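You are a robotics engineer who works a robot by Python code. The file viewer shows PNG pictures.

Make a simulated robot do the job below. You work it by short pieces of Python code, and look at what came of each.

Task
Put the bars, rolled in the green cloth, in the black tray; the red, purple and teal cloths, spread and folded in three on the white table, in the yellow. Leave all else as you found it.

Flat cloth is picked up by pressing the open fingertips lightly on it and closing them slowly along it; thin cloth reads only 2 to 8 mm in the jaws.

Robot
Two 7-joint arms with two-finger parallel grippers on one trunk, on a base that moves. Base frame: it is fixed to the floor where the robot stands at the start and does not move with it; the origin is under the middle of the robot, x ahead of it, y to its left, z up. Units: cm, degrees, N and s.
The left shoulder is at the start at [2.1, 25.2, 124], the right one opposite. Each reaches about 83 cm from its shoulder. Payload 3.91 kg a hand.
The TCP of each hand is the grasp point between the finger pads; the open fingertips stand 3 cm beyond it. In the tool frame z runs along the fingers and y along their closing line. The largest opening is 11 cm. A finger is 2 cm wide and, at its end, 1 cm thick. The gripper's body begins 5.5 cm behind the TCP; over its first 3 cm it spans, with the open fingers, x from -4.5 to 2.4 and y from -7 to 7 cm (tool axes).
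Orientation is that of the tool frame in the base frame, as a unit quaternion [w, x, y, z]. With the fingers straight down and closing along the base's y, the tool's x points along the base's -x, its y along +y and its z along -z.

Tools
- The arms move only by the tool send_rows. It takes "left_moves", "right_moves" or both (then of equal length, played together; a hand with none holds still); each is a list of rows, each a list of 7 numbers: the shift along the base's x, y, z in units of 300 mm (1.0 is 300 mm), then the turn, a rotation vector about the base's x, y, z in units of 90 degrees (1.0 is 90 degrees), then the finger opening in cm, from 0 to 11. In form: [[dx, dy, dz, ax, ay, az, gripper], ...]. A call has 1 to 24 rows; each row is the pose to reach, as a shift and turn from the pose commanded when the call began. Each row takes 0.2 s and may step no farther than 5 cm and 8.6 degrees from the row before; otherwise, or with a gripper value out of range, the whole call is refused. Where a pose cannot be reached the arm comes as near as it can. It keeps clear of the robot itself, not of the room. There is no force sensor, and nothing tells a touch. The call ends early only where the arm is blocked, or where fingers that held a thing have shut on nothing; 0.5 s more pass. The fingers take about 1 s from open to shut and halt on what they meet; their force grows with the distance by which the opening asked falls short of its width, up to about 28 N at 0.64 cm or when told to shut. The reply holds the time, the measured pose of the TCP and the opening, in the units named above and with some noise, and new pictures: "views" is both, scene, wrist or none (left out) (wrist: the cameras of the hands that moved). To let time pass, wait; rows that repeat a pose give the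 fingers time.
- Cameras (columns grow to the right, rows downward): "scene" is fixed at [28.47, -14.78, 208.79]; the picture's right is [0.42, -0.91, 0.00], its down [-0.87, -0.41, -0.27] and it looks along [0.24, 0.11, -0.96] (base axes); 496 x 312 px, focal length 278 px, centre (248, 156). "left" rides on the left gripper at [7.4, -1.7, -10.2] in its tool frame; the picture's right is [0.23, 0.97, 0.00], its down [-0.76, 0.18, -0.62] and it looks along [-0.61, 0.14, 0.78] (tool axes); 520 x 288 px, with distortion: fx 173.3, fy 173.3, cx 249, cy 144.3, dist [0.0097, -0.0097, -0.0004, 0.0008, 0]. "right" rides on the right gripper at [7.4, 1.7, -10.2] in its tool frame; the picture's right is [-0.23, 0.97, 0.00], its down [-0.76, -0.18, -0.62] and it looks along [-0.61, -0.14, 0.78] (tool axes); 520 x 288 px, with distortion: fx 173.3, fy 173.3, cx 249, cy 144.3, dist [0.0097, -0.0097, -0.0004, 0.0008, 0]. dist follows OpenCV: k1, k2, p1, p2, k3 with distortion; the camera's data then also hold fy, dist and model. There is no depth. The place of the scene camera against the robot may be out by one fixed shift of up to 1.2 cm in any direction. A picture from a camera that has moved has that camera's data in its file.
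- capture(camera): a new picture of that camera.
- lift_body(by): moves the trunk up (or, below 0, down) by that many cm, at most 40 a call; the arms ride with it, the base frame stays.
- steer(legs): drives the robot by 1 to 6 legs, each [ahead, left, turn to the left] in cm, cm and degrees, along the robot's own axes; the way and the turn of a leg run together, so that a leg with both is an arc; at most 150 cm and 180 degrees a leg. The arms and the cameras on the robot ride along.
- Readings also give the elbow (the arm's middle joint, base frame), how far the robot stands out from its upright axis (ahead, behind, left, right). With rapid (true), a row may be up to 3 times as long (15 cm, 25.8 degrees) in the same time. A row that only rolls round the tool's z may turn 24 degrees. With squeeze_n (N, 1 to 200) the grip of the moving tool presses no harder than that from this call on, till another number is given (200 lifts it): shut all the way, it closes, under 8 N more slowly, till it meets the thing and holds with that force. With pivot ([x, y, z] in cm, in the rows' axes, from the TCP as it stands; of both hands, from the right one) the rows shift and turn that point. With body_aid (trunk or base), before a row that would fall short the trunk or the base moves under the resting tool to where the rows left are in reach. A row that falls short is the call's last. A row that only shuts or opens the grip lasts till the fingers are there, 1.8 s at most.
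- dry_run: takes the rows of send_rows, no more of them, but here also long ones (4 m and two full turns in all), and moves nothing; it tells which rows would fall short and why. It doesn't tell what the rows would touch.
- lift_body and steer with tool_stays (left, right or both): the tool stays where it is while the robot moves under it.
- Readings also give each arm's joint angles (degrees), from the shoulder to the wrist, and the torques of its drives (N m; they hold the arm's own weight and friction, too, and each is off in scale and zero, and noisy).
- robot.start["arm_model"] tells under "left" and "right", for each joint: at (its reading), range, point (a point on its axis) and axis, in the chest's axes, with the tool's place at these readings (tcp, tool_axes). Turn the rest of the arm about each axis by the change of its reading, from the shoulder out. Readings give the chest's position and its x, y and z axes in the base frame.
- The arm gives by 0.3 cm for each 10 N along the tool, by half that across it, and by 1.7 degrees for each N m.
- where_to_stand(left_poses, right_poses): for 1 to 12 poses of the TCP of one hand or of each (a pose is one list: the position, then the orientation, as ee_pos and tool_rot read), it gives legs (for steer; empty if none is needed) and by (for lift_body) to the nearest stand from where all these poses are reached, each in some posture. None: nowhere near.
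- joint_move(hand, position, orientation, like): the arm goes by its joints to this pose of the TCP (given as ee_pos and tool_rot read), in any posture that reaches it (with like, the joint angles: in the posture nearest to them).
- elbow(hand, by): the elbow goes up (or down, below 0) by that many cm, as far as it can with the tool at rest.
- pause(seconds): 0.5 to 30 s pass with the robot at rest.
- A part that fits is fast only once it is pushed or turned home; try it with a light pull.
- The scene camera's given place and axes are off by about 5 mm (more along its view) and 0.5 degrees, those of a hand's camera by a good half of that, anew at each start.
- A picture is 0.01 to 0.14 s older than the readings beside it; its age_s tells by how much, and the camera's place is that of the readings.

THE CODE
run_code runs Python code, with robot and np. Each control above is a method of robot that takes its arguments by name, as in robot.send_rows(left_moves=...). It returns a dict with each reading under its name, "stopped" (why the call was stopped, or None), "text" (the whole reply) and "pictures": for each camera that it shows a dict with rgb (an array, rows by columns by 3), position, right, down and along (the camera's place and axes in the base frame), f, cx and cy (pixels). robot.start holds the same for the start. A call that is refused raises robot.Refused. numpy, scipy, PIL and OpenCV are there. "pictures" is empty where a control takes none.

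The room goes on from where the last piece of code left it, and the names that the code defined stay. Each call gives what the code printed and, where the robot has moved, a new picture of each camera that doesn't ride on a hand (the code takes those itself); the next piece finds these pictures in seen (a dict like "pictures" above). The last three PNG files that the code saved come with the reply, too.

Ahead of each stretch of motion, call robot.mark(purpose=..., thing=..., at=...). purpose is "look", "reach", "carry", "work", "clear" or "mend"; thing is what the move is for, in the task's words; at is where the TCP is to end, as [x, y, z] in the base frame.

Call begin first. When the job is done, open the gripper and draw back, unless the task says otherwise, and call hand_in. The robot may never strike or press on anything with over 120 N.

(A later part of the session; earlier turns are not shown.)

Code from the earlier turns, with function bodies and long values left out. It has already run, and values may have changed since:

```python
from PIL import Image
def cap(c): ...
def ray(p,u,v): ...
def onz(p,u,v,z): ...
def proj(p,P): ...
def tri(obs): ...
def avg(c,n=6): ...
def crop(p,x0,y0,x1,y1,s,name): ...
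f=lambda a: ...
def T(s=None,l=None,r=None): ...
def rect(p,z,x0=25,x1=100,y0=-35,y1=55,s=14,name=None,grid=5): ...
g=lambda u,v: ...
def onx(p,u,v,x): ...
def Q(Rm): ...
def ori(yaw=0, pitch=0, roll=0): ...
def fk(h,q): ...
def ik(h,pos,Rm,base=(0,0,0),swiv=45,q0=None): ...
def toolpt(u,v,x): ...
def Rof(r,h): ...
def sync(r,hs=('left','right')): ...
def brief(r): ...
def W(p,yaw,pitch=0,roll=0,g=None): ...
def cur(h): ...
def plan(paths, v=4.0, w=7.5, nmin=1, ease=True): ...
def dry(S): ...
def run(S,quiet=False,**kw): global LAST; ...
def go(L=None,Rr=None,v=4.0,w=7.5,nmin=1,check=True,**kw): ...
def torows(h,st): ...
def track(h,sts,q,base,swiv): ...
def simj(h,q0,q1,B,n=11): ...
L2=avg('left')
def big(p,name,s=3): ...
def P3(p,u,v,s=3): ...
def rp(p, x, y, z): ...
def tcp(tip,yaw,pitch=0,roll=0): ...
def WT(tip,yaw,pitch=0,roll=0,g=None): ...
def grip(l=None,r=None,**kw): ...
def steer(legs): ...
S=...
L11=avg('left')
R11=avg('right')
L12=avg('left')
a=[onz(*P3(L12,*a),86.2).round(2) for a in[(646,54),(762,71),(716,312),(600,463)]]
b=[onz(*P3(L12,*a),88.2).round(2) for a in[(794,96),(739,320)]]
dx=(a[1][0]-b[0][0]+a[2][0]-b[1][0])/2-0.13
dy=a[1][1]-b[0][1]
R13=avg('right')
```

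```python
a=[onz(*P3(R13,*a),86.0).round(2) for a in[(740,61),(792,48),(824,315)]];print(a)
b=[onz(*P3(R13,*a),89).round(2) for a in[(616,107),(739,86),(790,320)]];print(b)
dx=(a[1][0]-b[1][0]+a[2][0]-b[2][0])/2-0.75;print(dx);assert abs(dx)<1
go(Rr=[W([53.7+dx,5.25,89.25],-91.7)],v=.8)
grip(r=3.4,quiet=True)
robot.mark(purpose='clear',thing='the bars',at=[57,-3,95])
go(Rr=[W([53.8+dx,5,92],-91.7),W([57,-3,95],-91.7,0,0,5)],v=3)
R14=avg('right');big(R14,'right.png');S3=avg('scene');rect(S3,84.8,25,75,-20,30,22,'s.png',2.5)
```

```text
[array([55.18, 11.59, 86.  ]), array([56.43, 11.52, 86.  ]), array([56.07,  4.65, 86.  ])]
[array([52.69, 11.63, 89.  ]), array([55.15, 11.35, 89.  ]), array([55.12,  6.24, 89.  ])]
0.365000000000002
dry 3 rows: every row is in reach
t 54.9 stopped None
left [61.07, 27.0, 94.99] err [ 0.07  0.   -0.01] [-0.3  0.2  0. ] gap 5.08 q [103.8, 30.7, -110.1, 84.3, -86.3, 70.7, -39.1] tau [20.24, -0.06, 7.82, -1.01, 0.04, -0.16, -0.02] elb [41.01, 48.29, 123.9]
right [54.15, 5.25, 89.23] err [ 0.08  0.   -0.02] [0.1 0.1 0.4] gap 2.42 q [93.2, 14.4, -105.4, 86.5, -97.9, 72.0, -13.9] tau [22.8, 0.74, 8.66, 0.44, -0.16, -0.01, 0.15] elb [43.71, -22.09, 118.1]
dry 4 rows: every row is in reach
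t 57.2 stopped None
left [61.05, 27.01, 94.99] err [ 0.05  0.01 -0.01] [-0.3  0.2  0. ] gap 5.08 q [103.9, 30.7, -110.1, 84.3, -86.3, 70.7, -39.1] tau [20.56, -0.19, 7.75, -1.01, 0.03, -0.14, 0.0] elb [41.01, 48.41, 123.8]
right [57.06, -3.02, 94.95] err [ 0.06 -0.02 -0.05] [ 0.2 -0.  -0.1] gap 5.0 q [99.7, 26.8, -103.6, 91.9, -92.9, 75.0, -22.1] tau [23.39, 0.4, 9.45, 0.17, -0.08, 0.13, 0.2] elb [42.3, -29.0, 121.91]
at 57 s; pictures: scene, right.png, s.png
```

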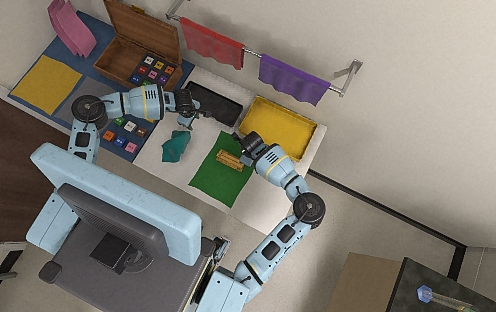

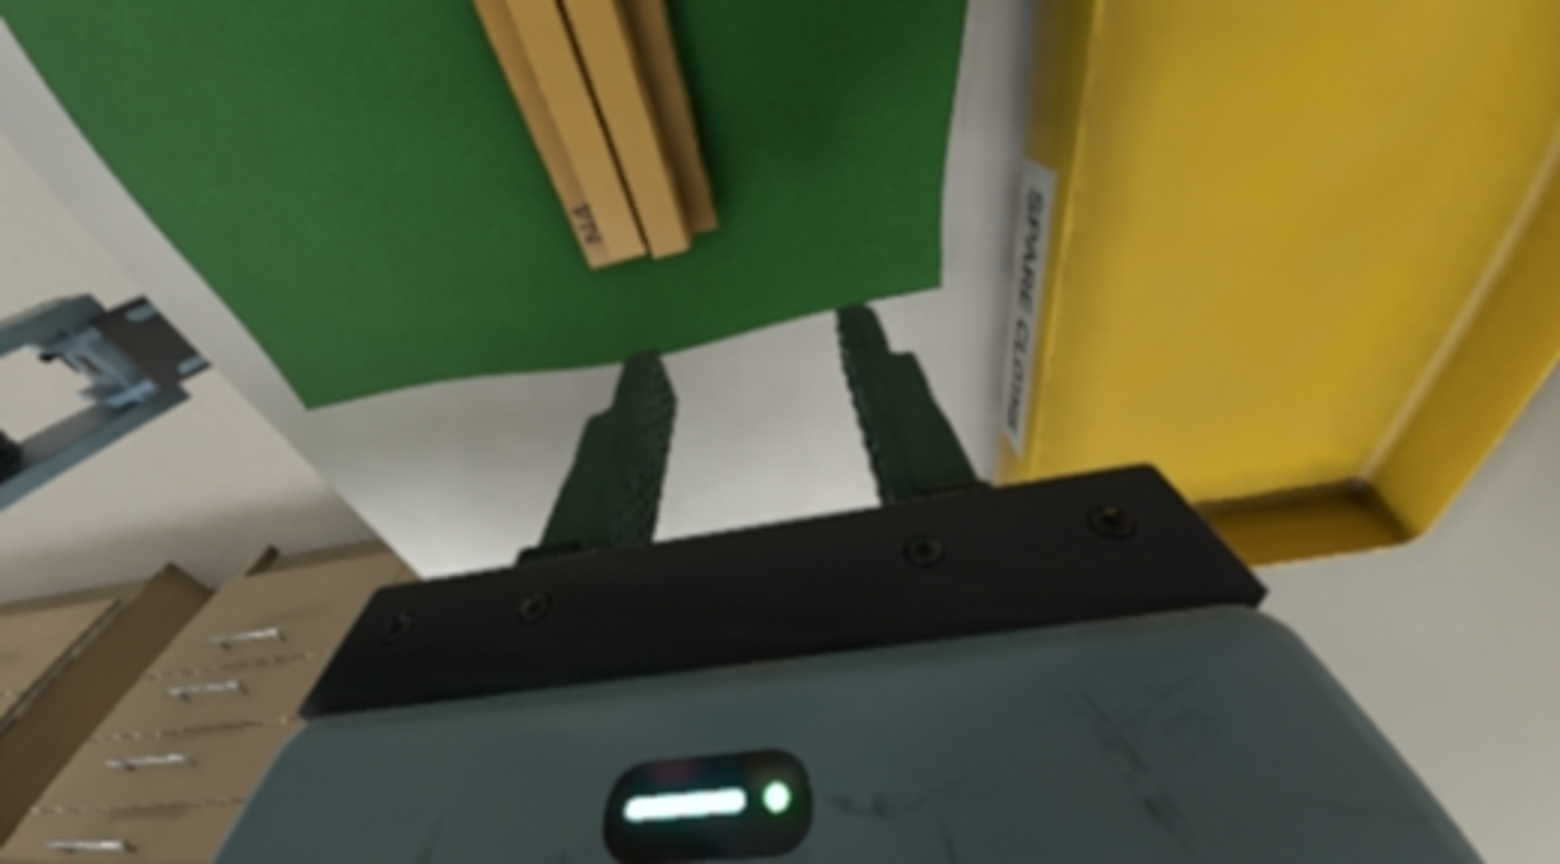

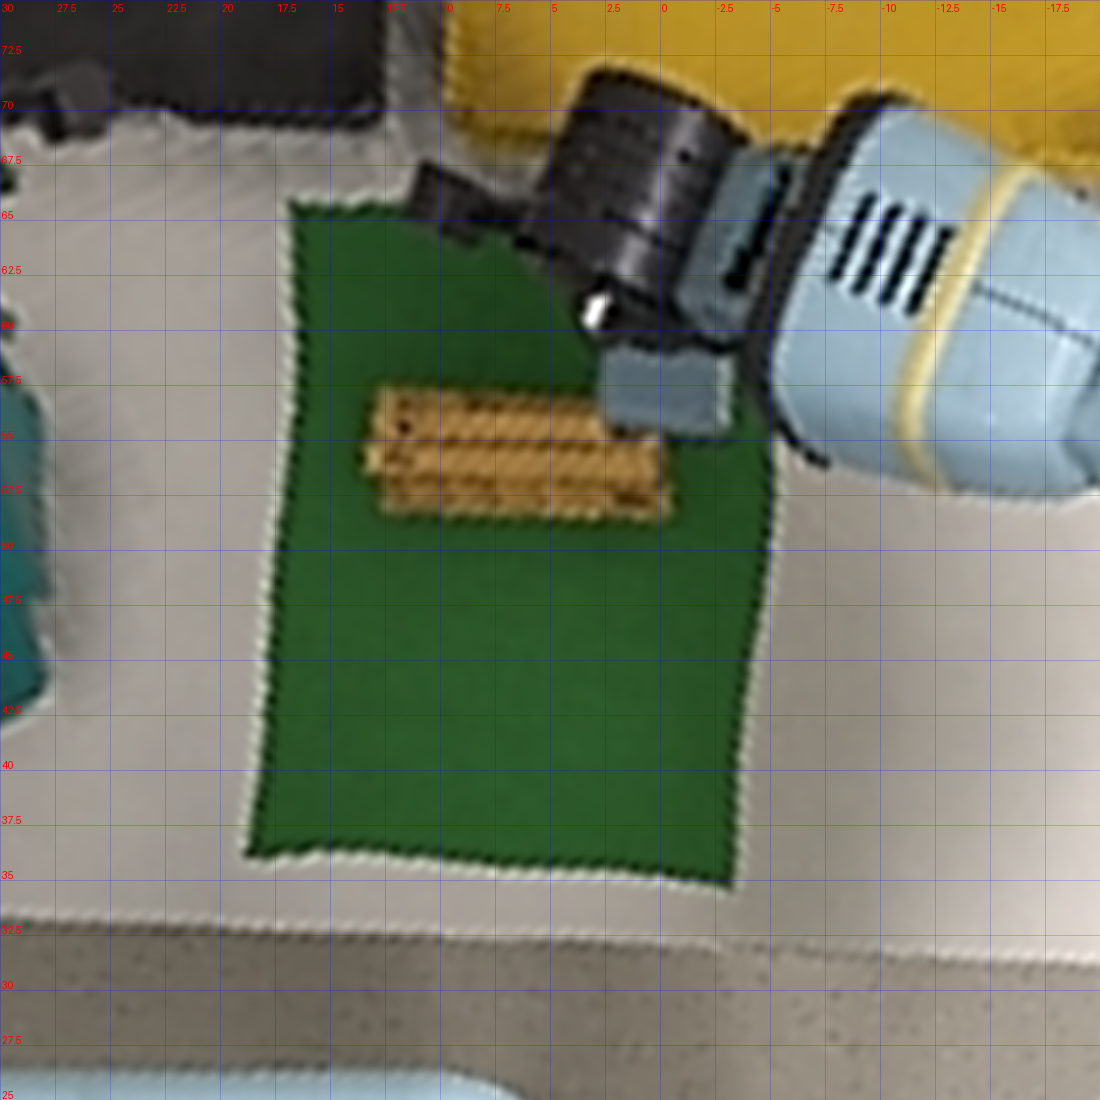

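```python
print([onz(*P3(R14,*a),84.7).round(2) for a in[(941,287),(942,200),(951,100),(306,409)]])
print([onz(*P3(L12,*a),85.1).round(2) for a in[(375,472),(330,350),(1467,120)]],onz(*P3(L2,1185,373),85.1))
robot.mark(purpose='reach',thing='the far edge of the green cloth',at=[63.6,15.1,91])
for rl in(0,3,5):
    S=plan({'left':[WT([63.3,19,91],88,-2,-rl,4.2),WT([63.5,15.1,88],88,-3,-rl,4.2)],'right':[WT([61,-4.8,91],-92,-2,rl,4.2),WT([62.6,-4.9,87.6],-92,-3,rl,4.2)]},v=2.5);dry(S)
```

```text
[array([64.42, -6.14, 84.7 ]), array([64.56, -2.72, 84.7 ]), array([64.96,  0.4 , 84.7 ]), array([34.52, -4.54, 84.7 ])]
[array([65.27, 15.47, 85.1 ]), array([65.47,  9.72, 85.1 ]), array([34.11, -3.99, 85.1 ])] [65.32245109 16.22181518 85.1       ]
dry 6 rows: every row is in reach
dry 6 rows: every row is in reach
dry 6 rows: every row is in reach
at 57 s; pictures: scene
```

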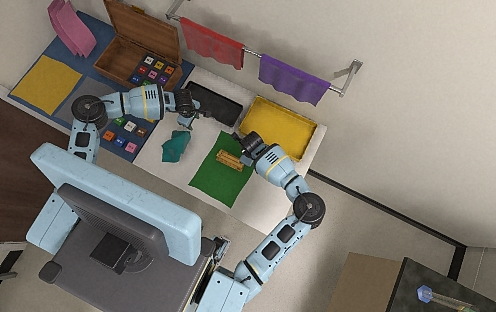

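```python
go(L=[WT([63.3,19,90.5],88,-2,-3,4.2),WT([63.6,14.8,87.5],88,-3,-3,4.2),WT([63.6,14.8,85.25],88,-3,-3,4.2)],
   Rr=[WT([61,-4.6,90.5],-92,-2,3,4.2),WT([62.8,-4.7,87.2],-92,-3,3,4.2),WT([62.8,-4.7,84.75],-92,-3,3,4.2)],v=[3,3,1.2])
def look(n=3,s=3):
    global LP,RP
    LP=avg('left',n);RP=avg('right',n);big(LP,'left.png',s);big(RP,'right.png',s)
look()
```

```text
dry 7 rows: every row is in reach
t 59.1 stopped None
left [63.81, 14.96, 88.23] err [ 0.05  0.   -0.01] [-0.   0.1 -0.3] gap 4.17 q [92.9, 8.4, -106.9, 56.8, -83.2, 69.4, -44.8] tau [21.58, -0.54, 6.38, -0.56, 0.05, -0.22, 0.04] elb [43.69, 35.81, 117.7]
right [62.94, -4.81, 87.83] err [-0.02  0.05  0.09] [ 0.1 -0.1  0. ] gap 4.13 q [90.8, 20.9, -102.3, 67.7, -89.6, 70.5, -40.7] tau [23.99, 1.34, 7.54, 0.0, -0.18, -0.01, 0.13] elb [42.7, -25.69, 117.0]
at 59 s; pictures: scene, left.png, right.png
```

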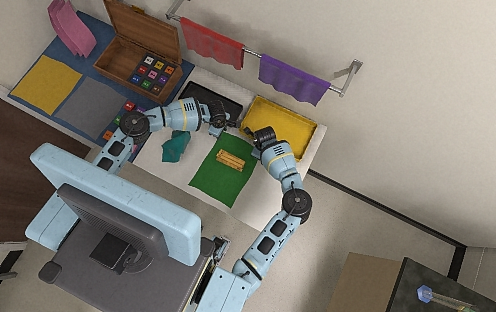

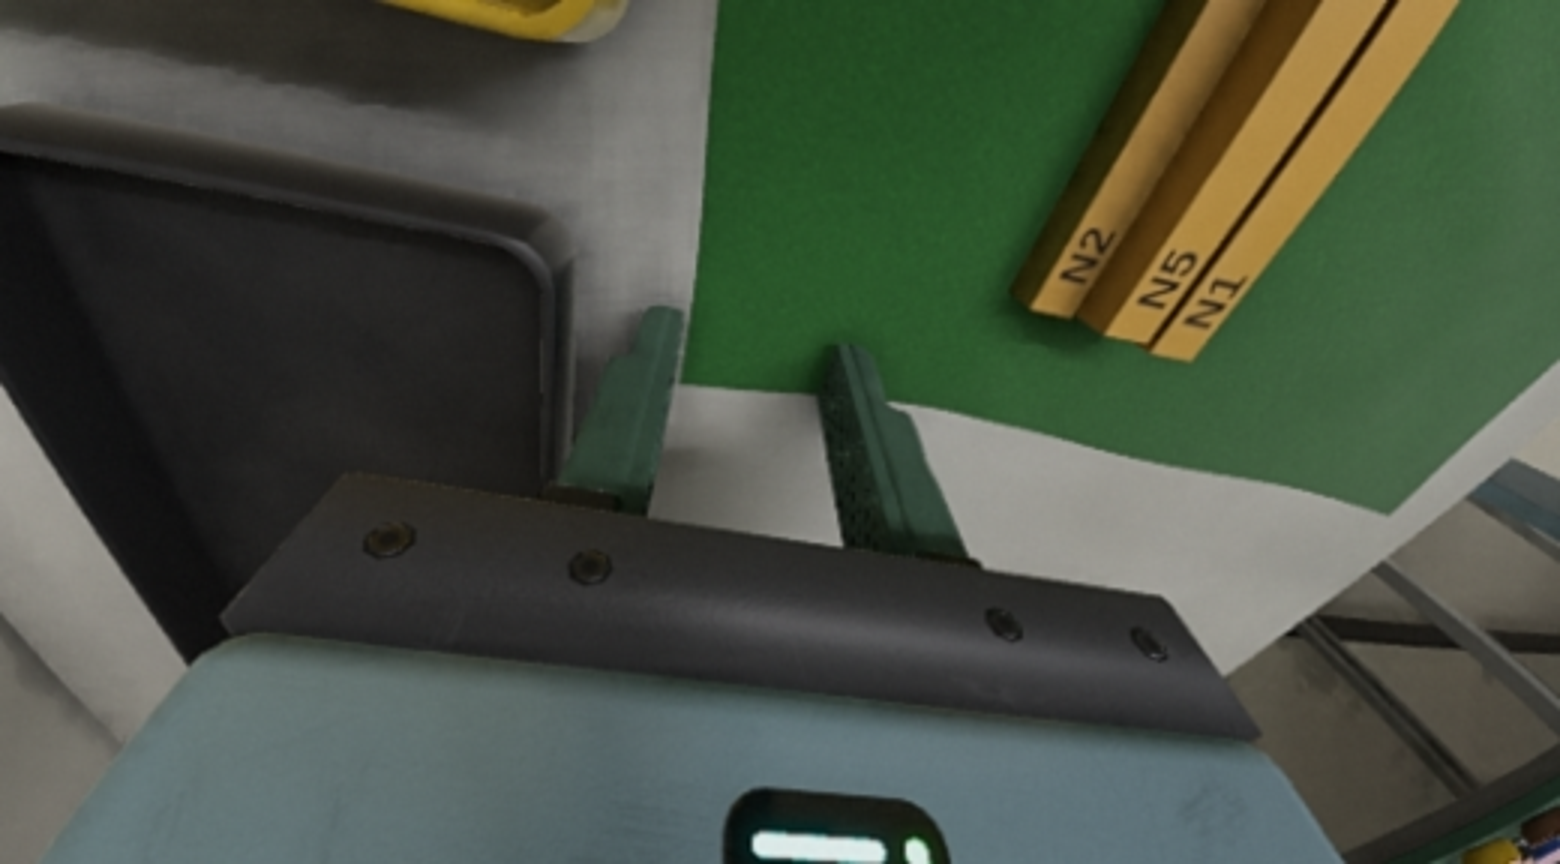

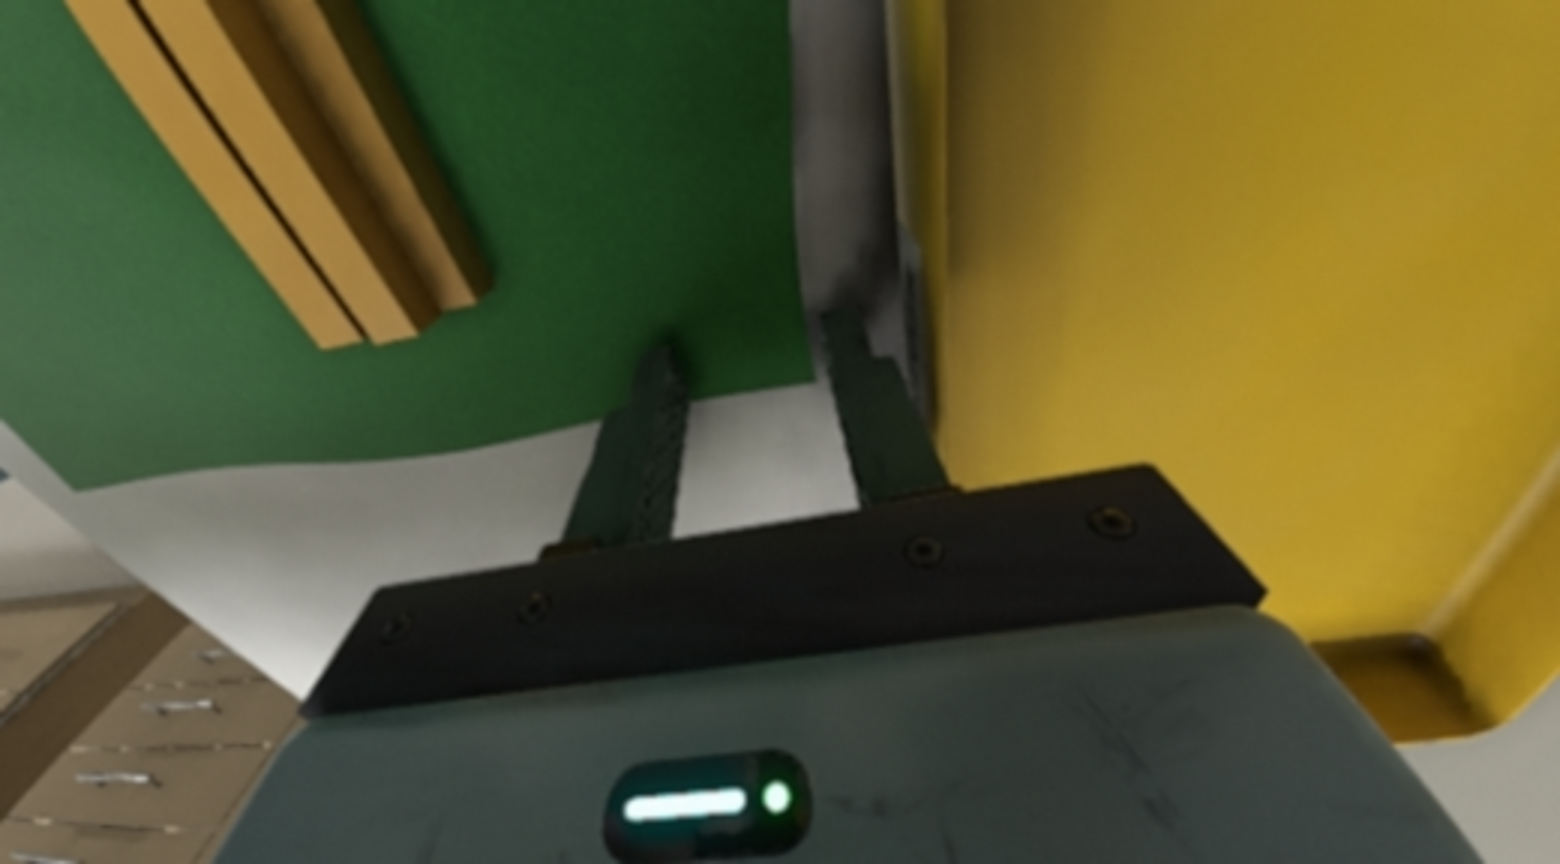

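```python
def nudge(l=None,r=None,n=1,**kw):
    # l, r: (dx,dy,dz[,grip])
    S={}
    for h,d in(('left',l),('right',r)):
        if d is None: continue
        a=cur(h);b=a.copy();b[:3]+=d[:3]
        if len(d)>3:b[6]=d[3]
        S[h]=np.array([a+(b-a)*(i+1)/n for i in range(n)])
    return run(S,**kw)
robot.mark(purpose='work',thing='pinch the far edge of the green cloth',at=[61.9,15,87.9])
nudge(l=(0,0,-.35),r=(0,0,-.05))
nudge(l=(-1,0,0,2.2),r=(-1,0,0,2.2),n=5)
look()
```

```text
t 59.5 stopped None
left [63.76, 14.94, 88.04] err [ 0.   -0.02  0.15] [-0.1  0.1 -0.1] gap 4.17 q [92.7, 8.4, -107.0, 56.8, -83.4, 69.2, -44.7] tau [20.53, -0.57, 5.79, -0.41, 0.08, -0.41, 0.01] elb [43.71, 35.8, 117.57]
right [62.93, -4.81, 87.83] err [-0.03  0.05  0.14] [ 0.1 -0.2  0. ] gap 4.13 q [90.8, 20.9, -102.3, 67.8, -89.7, 70.4, -40.6] tau [23.15, 0.79, 7.82, -0.66, -0.06, 0.03, 0.01] elb [42.72, -25.79, 117.01]
t 60.9 stopped None
left [62.93, 14.95, 87.94] err [ 0.17 -0.01  0.05] [ 0.1 -0.2 -0.2] gap 2.03 q [94.0, 9.3, -109.4, 60.4, -82.6, 67.5, -42.3] tau [18.98, -0.41, 5.44, 0.03, 0.55, 0.33, 0.01] elb [43.79, 36.41, 118.29]
right [62.13, -4.9, 87.77] err [ 0.17 -0.04  0.08] [ 0.1 -0.3  0. ] gap 2.06 q [90.9, 22.2, -102.6, 70.9, -90.5, 70.0, -38.6] tau [21.27, -0.26, 6.97, 0.95, 0.47, 0.45, 0.15] elb [42.5, -26.5, 117.08]
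at 61 s; pictures: scene, left.png, right.png
```

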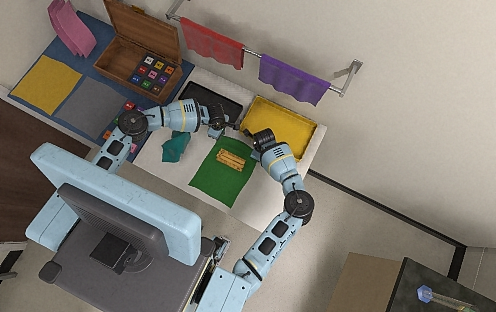

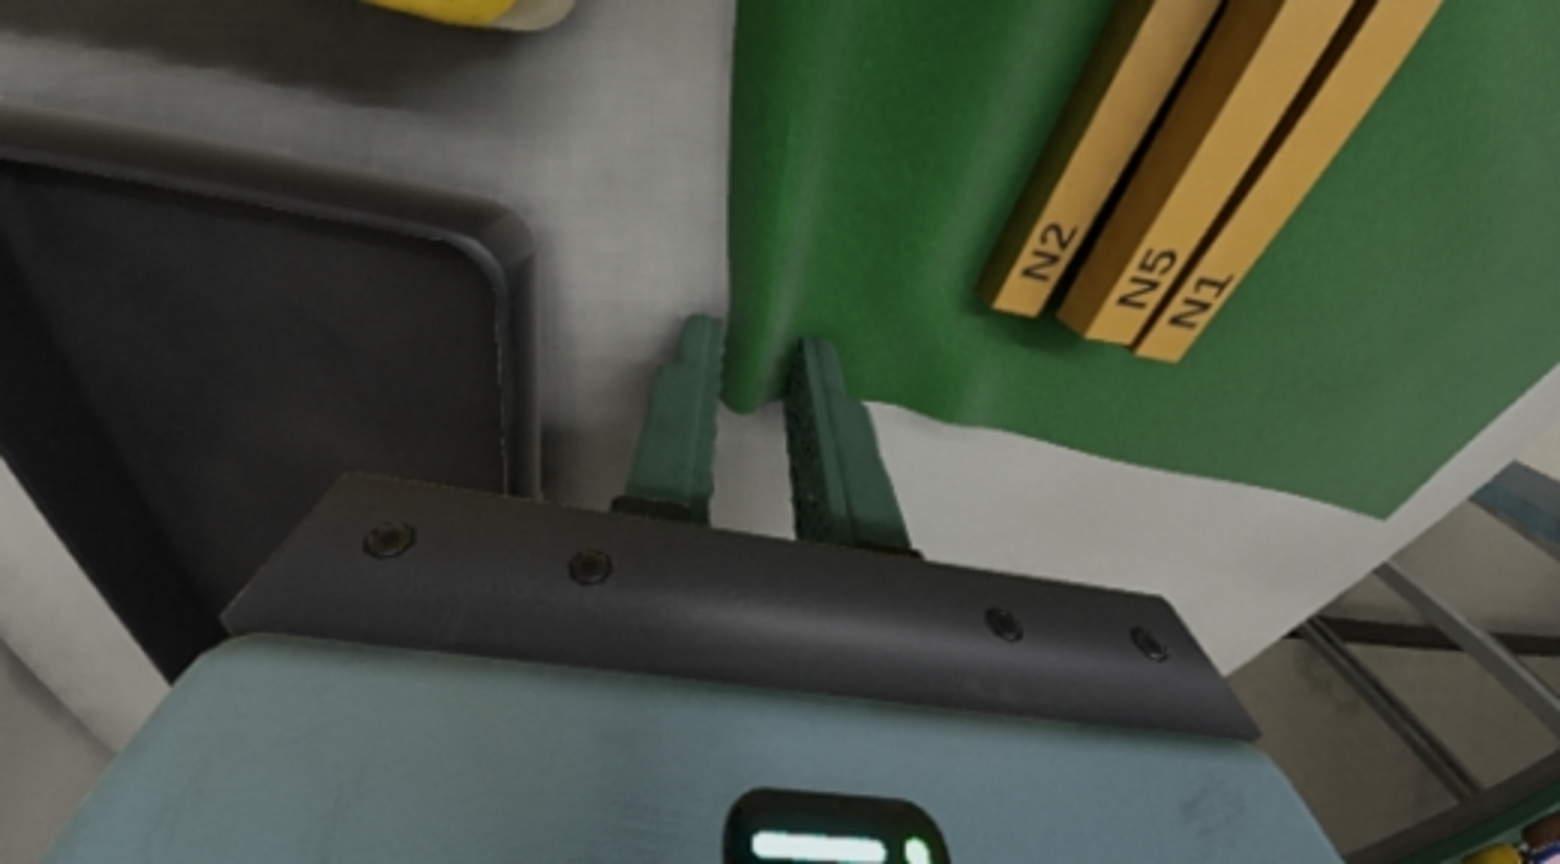

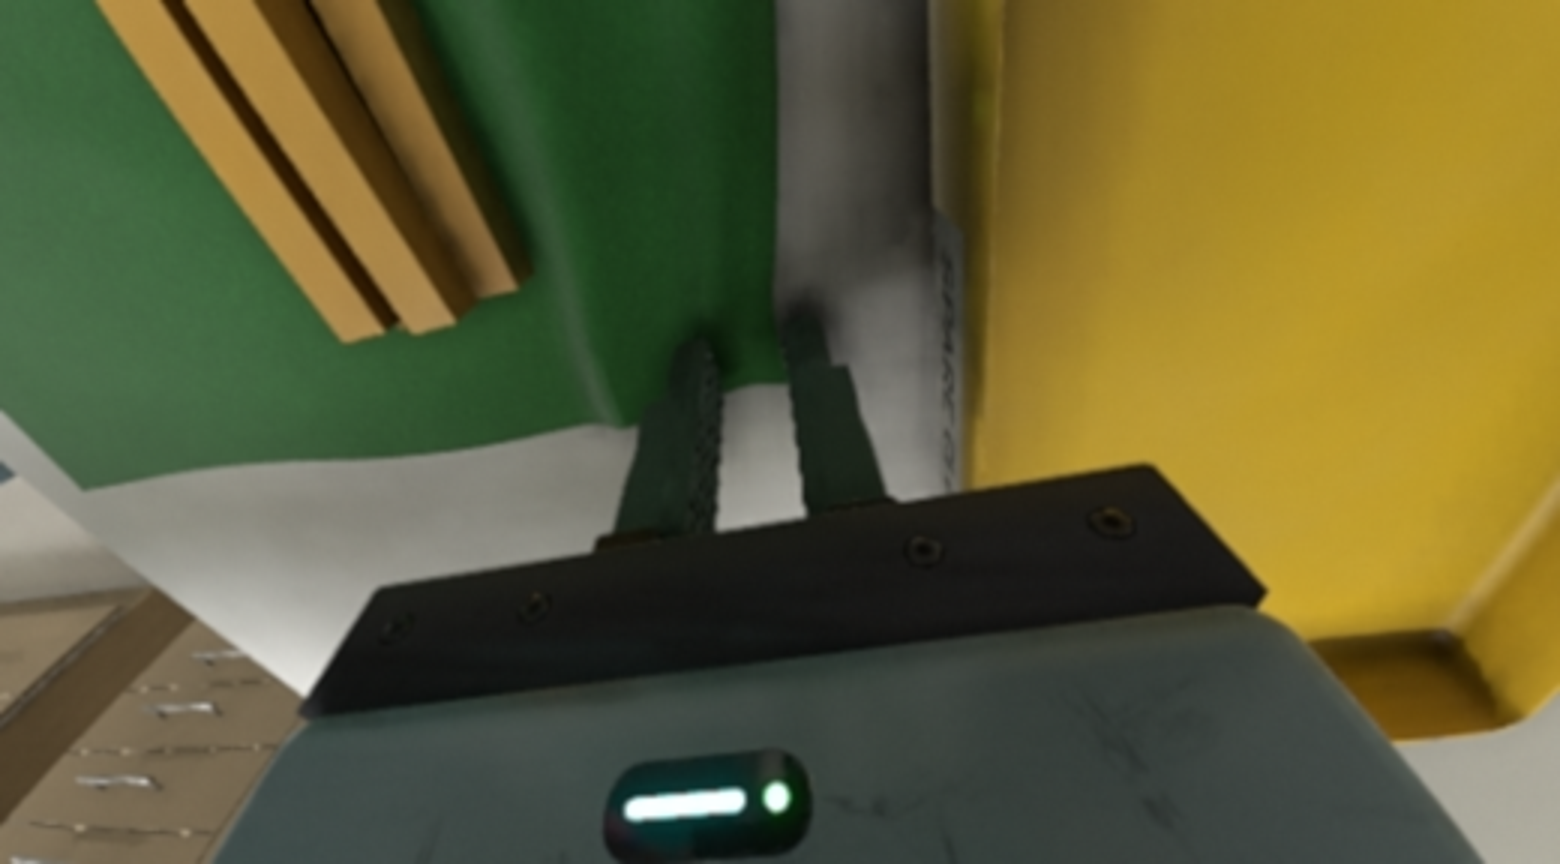

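```python
a=cur('right');b=WT([61.8,-4.7,84.58],-92,0,3,2.2)
run({'right':np.array([b])})
nudge(l=(-.5,0,0,0),r=(-.3,0,0,0),n=6,quiet=True)
r=grip(l=0,r=0)
look()
```

```text
t 62.4 stopped None
left [62.7, 14.98, 87.97] err [-0.06  0.02  0.08] [ 0.1  0.4 -0.1] gap 2.17 q [93.9, 9.4, -109.3, 60.4, -82.2, 67.8, -42.5] tau [20.05, -1.28, 6.47, -1.52, -0.03, -0.52, -0.08] elb [43.8, 36.39, 118.21]
right [61.78, -4.86, 87.8] err [-0.02 -0.    0.22] [ 0.1  0.3 -0. ] gap 2.24 q [91.3, 23.4, -103.3, 74.2, -93.0, 68.1, -35.6] tau [21.56, 0.79, 7.03, 0.57, 0.02, 0.04, 0.05] elb [42.28, -27.2, 117.3]
t 66.0 stopped None
left [62.34, 14.94, 87.95] err [ 0.08 -0.02  0.06] [ 0.   0.  -0.3] gap 0.21 q [94.2, 10.0, -109.5, 62.3, -82.9, 67.3, -41.2] tau [20.11, -0.19, 5.76, -0.83, 0.12, -0.04, 0.01] elb [43.78, 36.81, 118.4]
right [61.61, -4.83, 87.8] err [0.11 0.03 0.22] [ 0.1 -0.2 -0.2] gap 0.17 q [91.4, 23.9, -103.5, 75.5, -93.8, 67.7, -34.4] tau [20.06, 1.36, 6.17, -0.08, 0.06, 0.2, 0.07] elb [42.2, -27.38, 117.39]
at 66 s; pictures: scene, left.png, right.png
```

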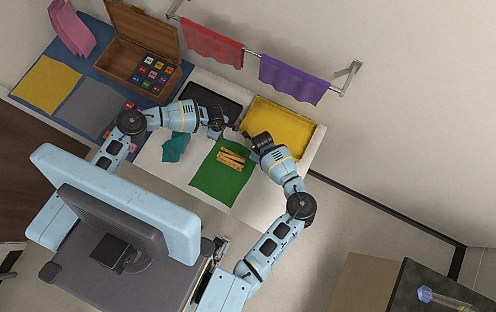

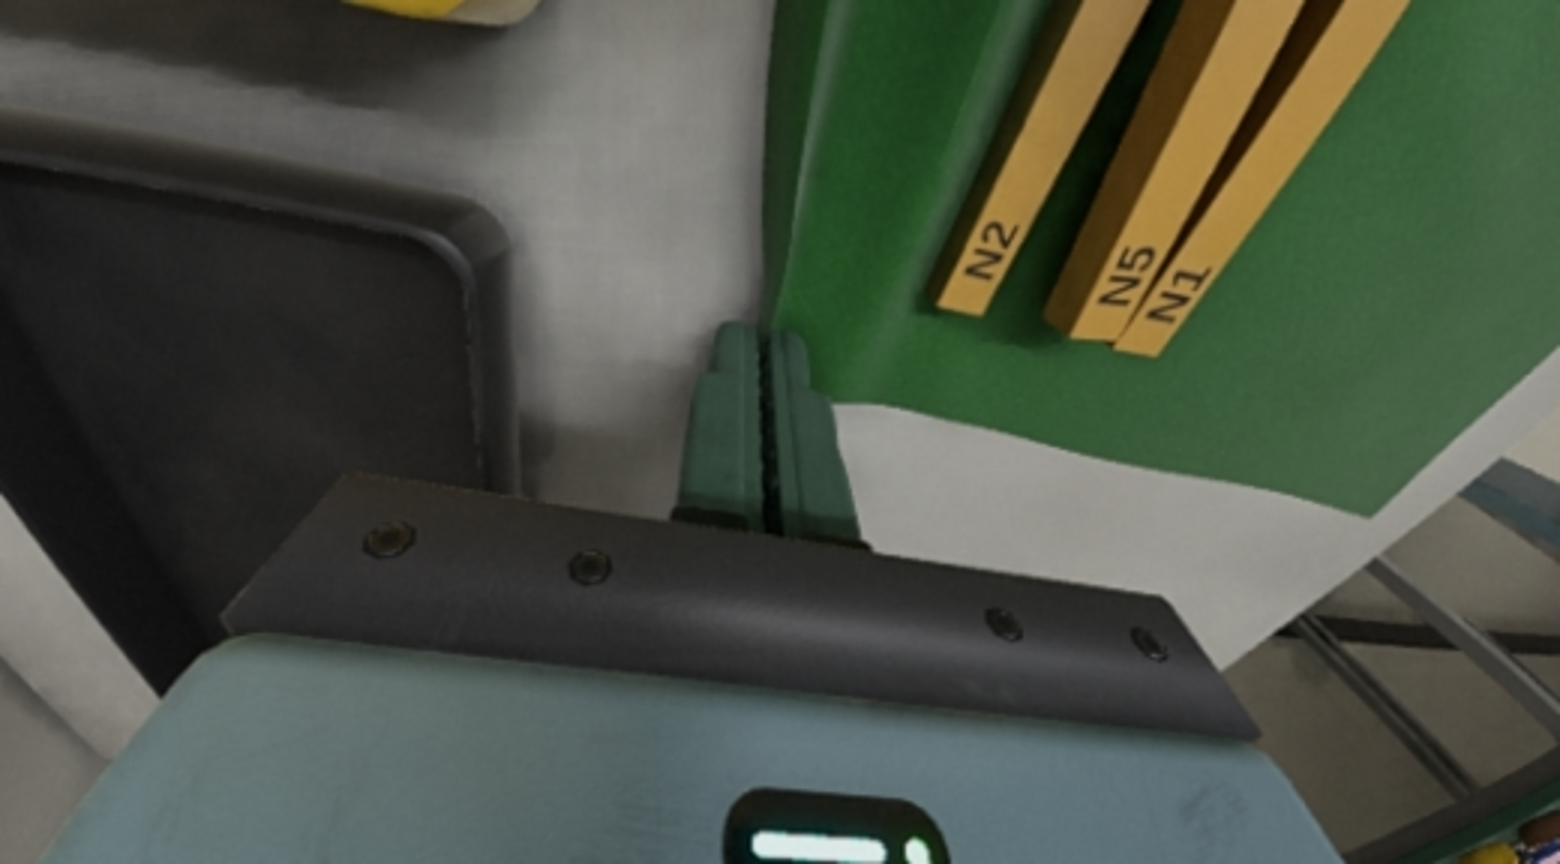

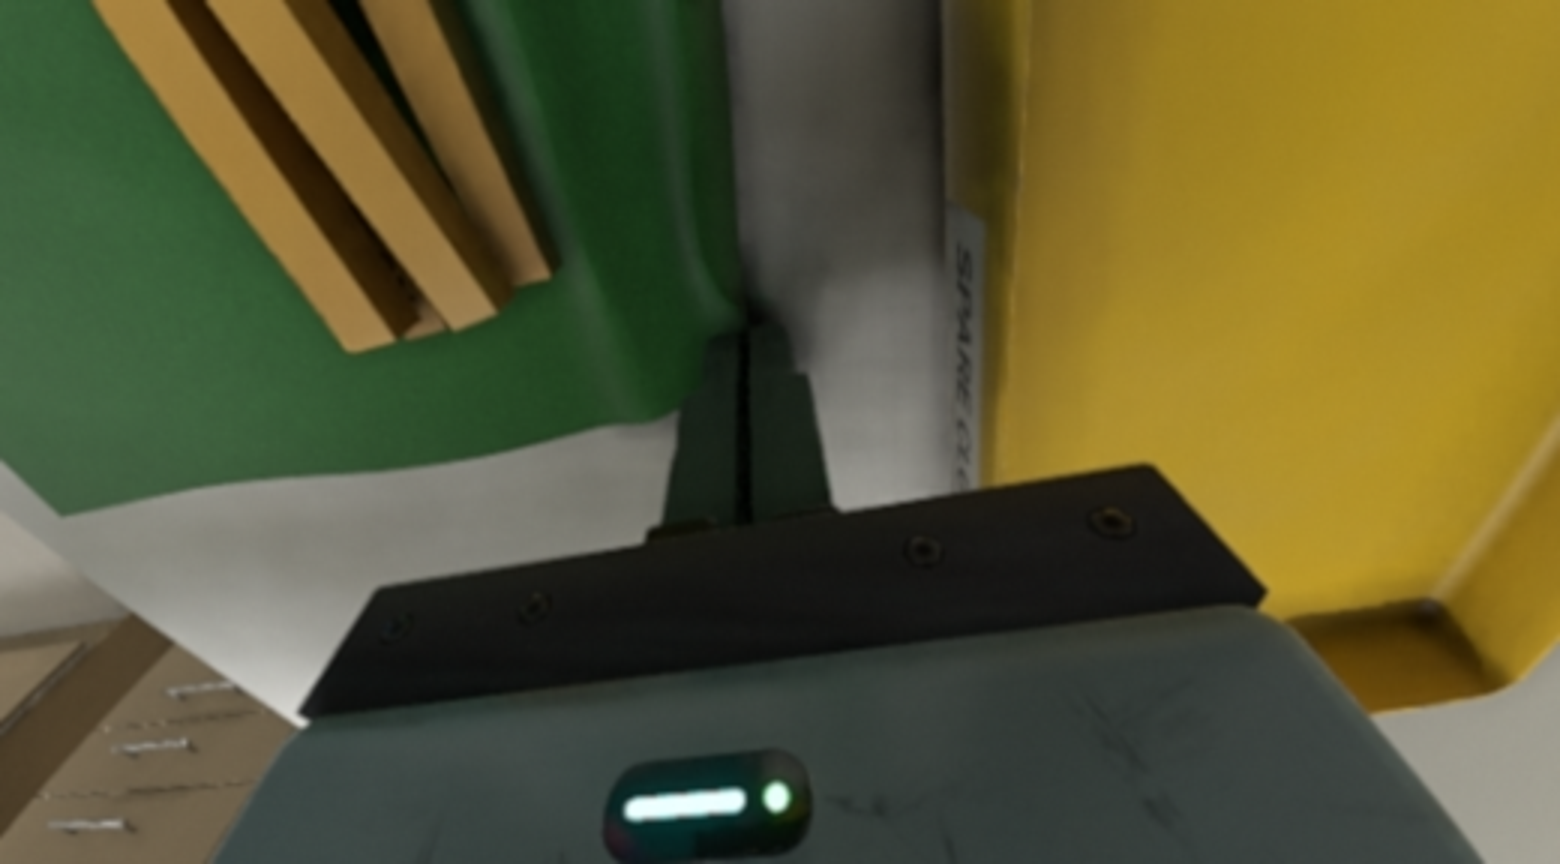

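```python
robot.mark(purpose='work',thing='roll the edge of the green cloth over the bars',at=[51,15,91])
go(L=[WT([61.7,14.9,87],88,0,-3),WT([58.8,15,89.8],88,8,-3),WT([55.2,15.1,89.9],88,18,-3),WT([52.6,15.2,88.6],88,25,-3)],
   Rr=[WT([61.1,-4.7,86.7],-92,2,3),WT([58.4,-4.6,89.5],-92,9,3),WT([54.8,-4.5,89.6],-92,18,3),WT([52.2,-4.4,88.3],-92,25,3)],v=1.2,w=4)
look()
```

```text
dry 12 rows: every row is in reach
t 68.9 stopped None
left [51.43, 15.36, 91.32] err [0.1  0.02 0.  ] [-0. -0.  0.] gap 0.21 q [103.5, 21.2, -120.1, 114.1, -130.0, 65.0, 16.5] tau [16.56, 0.07, 7.11, -0.01, -0.35, -0.01, 0.0] elb [42.9, 43.37, 123.2]
right [50.99, -4.53, 91.07] err [0.06 0.01 0.05] [ 0.1 -0.1  0. ] gap 0.17 q [94.8, 36.4, -111.8, 120.3, -136.2, 69.3, 10.5] tau [18.25, 1.48, 8.39, 1.43, -0.43, 0.09, 0.03] elb [39.4, -34.21, 119.2]
at 69 s; pictures: scene, left.png, right.png
```

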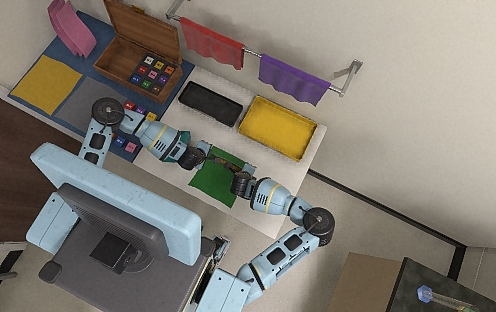

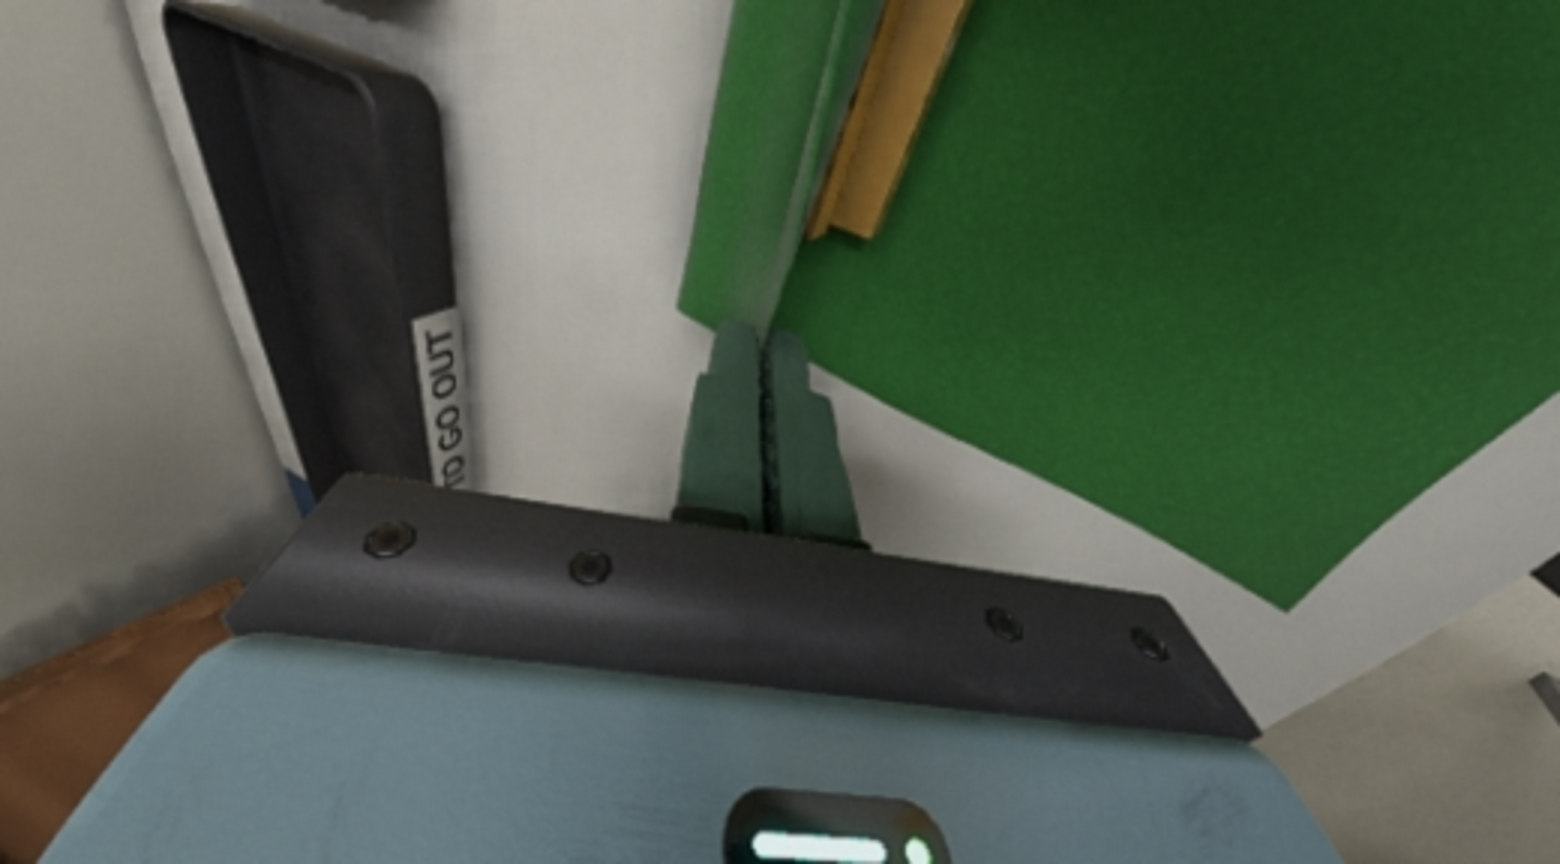

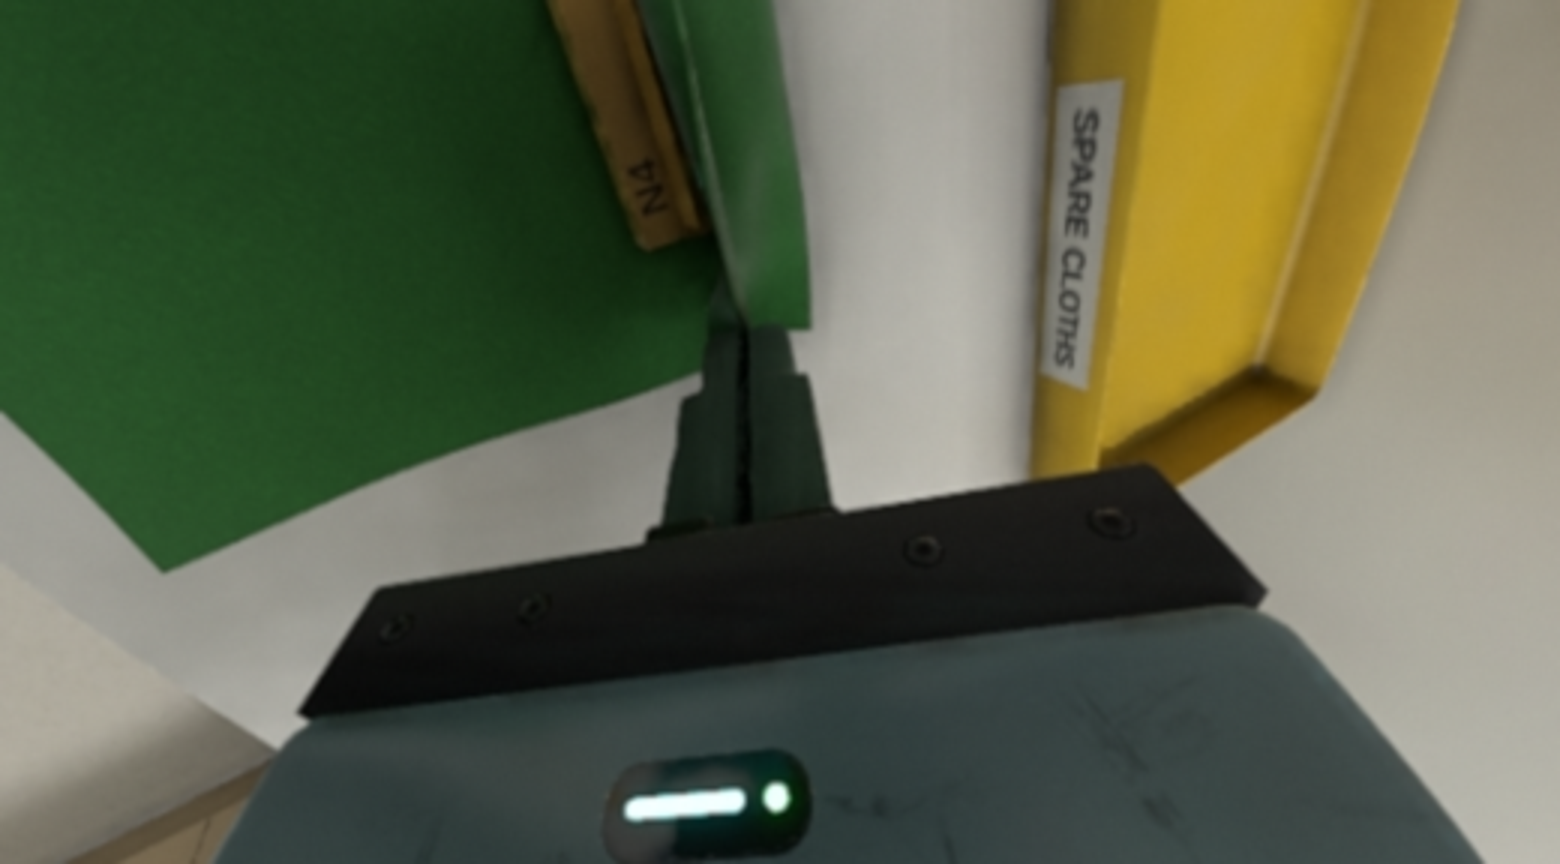

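```python
print('L',[onz(*P3(LP,*a),z).round(1) for a,z in[((1287,611),85.1),((868,240),86.3),((960,0),86.3),((808,240),87.5),((678,307),86.5),((735,0),86.5)]])
print('R',[onz(*P3(RP,*a),z).round(1) for a,z in[((163,572),84.9),((648,250),86.1),((555,0),86.1),((700,230),87.3),((810,328),86.2),((772,0),86.2)]])
S3=avg('scene');rect(S3,85.5,25,75,-20,30,22,'s.png',2.5)
crop(LP,200,0,340,140,7,'left.png');crop(RP,170,0,310,140,7,'right.png')
```

```text
L [array([35.2, 18.2, 85.1]), array([50.8, 11.8, 86.3]), array([50.6,  6.5, 86.3]), array([52.2, 12. , 87.5]), array([56.2, 15.7, 86.5]), array([55.9,  7.4, 86.5])]
R [array([34.9, -4.5, 84.9]), array([51. , -1.3, 86.1]), array([51.1,  4.3, 86.1]), array([52.3, -1.1, 87.3]), array([55.2, -5.7, 86.2]), array([56.3,  3.1, 86.2])]
at 69 s; pictures: s.png, left.png, right.png
```

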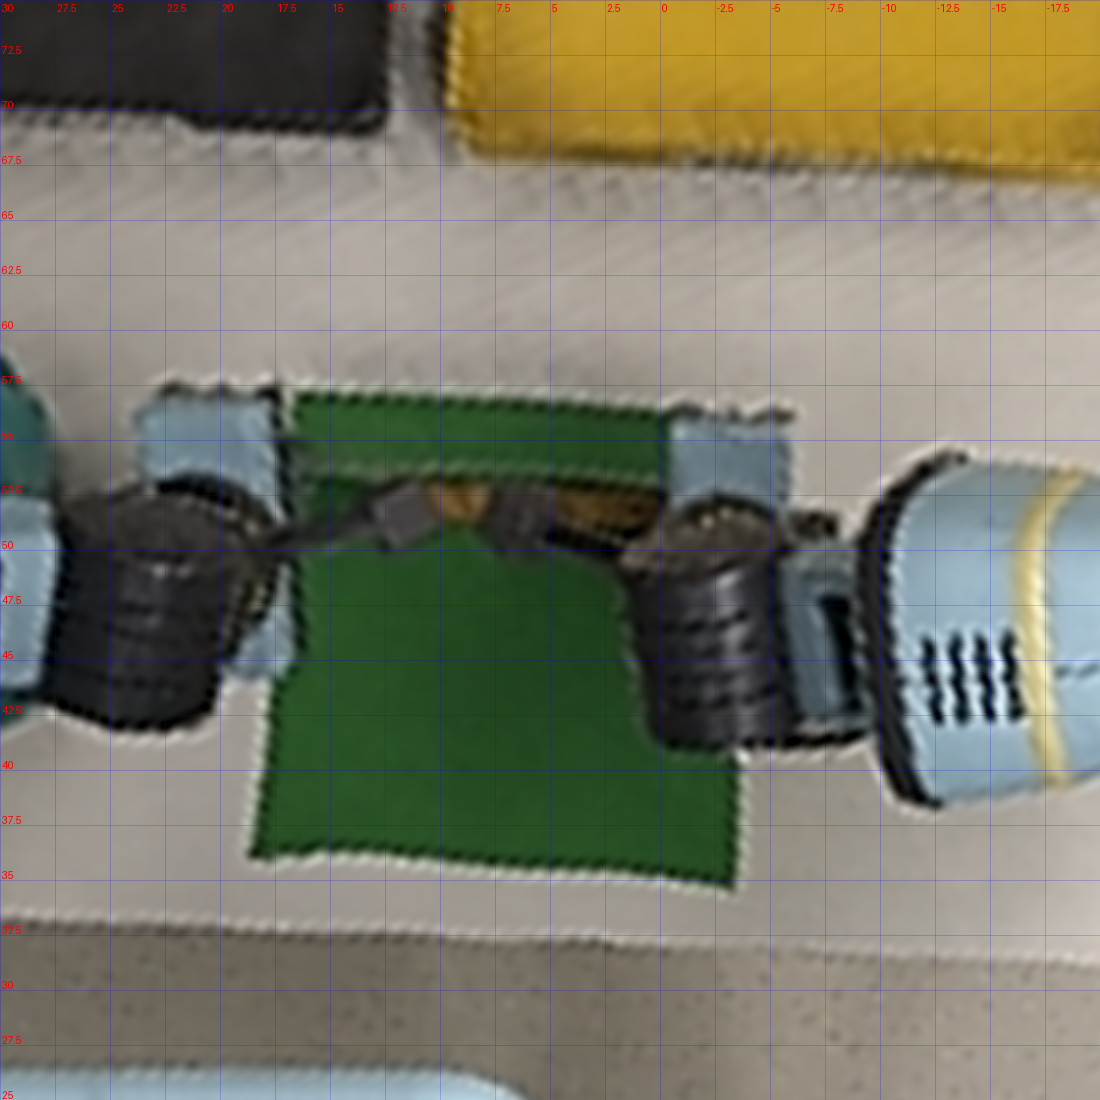

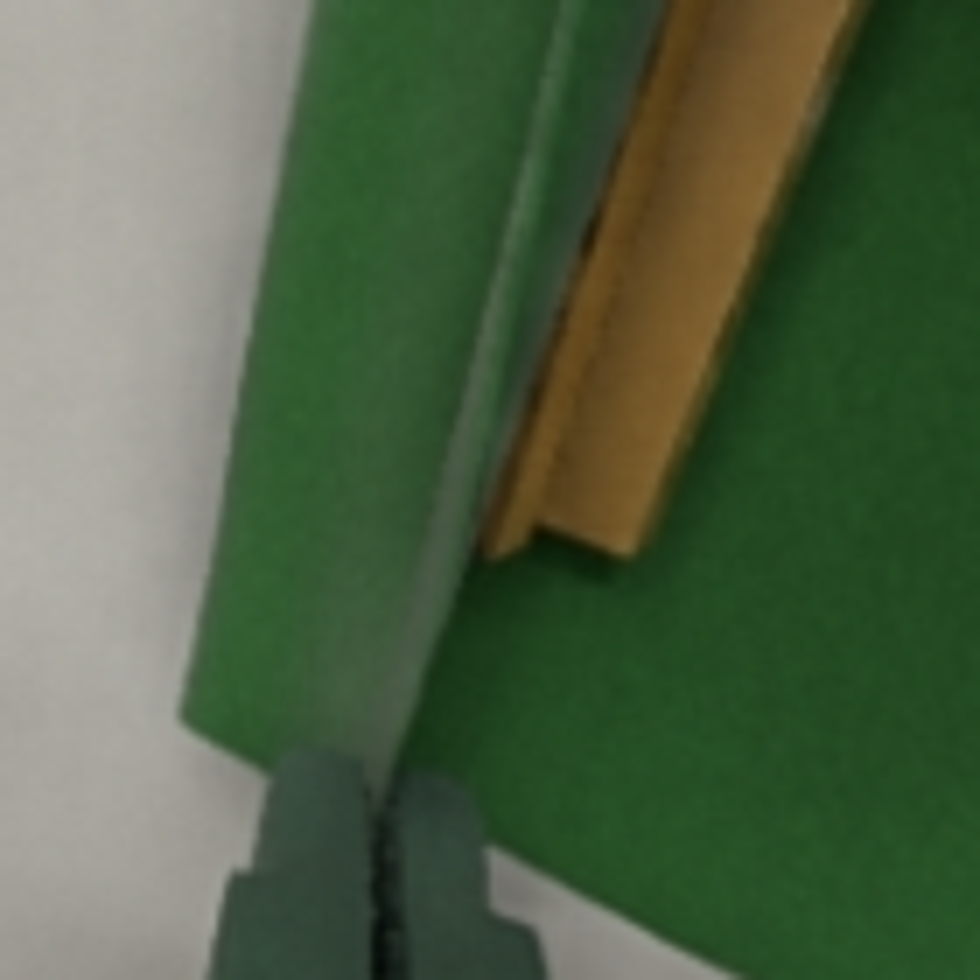

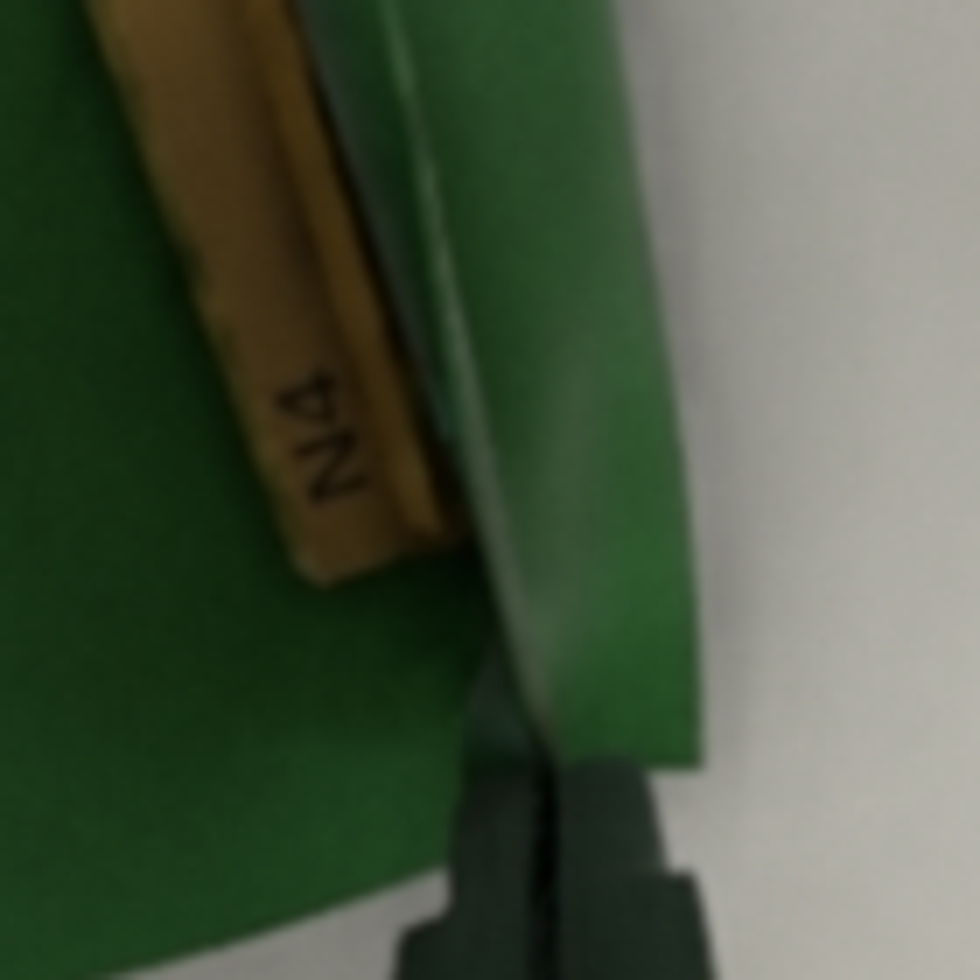

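```python
go(L=[WT([50.6,15.2,87.7],88,28,-3)],Rr=[WT([50.3,-4.4,87.4],-92,28,3)],v=.7)
look();Image.open('left.png').save('s.png')
robot.mark(purpose='clear',thing='the edge of the green cloth',at=[45,16,93])
grip(l=3,r=3,quiet=True)
look()
```

```text
dry 4 rows: every row is in reach
t 70.2 stopped None
left [49.28, 15.31, 90.29] err [ 0.09 -0.03 -0.06] [-0.  -0.1 -0.3] gap 0.21 q [101.2, 20.9, -121.4, 118.2, -137.6, 68.8, 22.6] tau [16.38, -0.14, 6.89, 0.64, -0.3, 0.06, -0.04] elb [42.9, 43.2, 121.81]
right [48.96, -4.59, 90.0] err [ 0.07 -0.05 -0.05] [ 0.1 -0.1  0. ] gap 0.17 q [92.0, 36.6, -113.2, 124.1, -144.2, 72.5, 15.8] tau [17.4, 1.2, 8.12, 2.11, -0.44, 0.23, 0.08] elb [39.02, -34.3, 117.81]
at 72 s; pictures: scene, s.png, left.png, right.png
```

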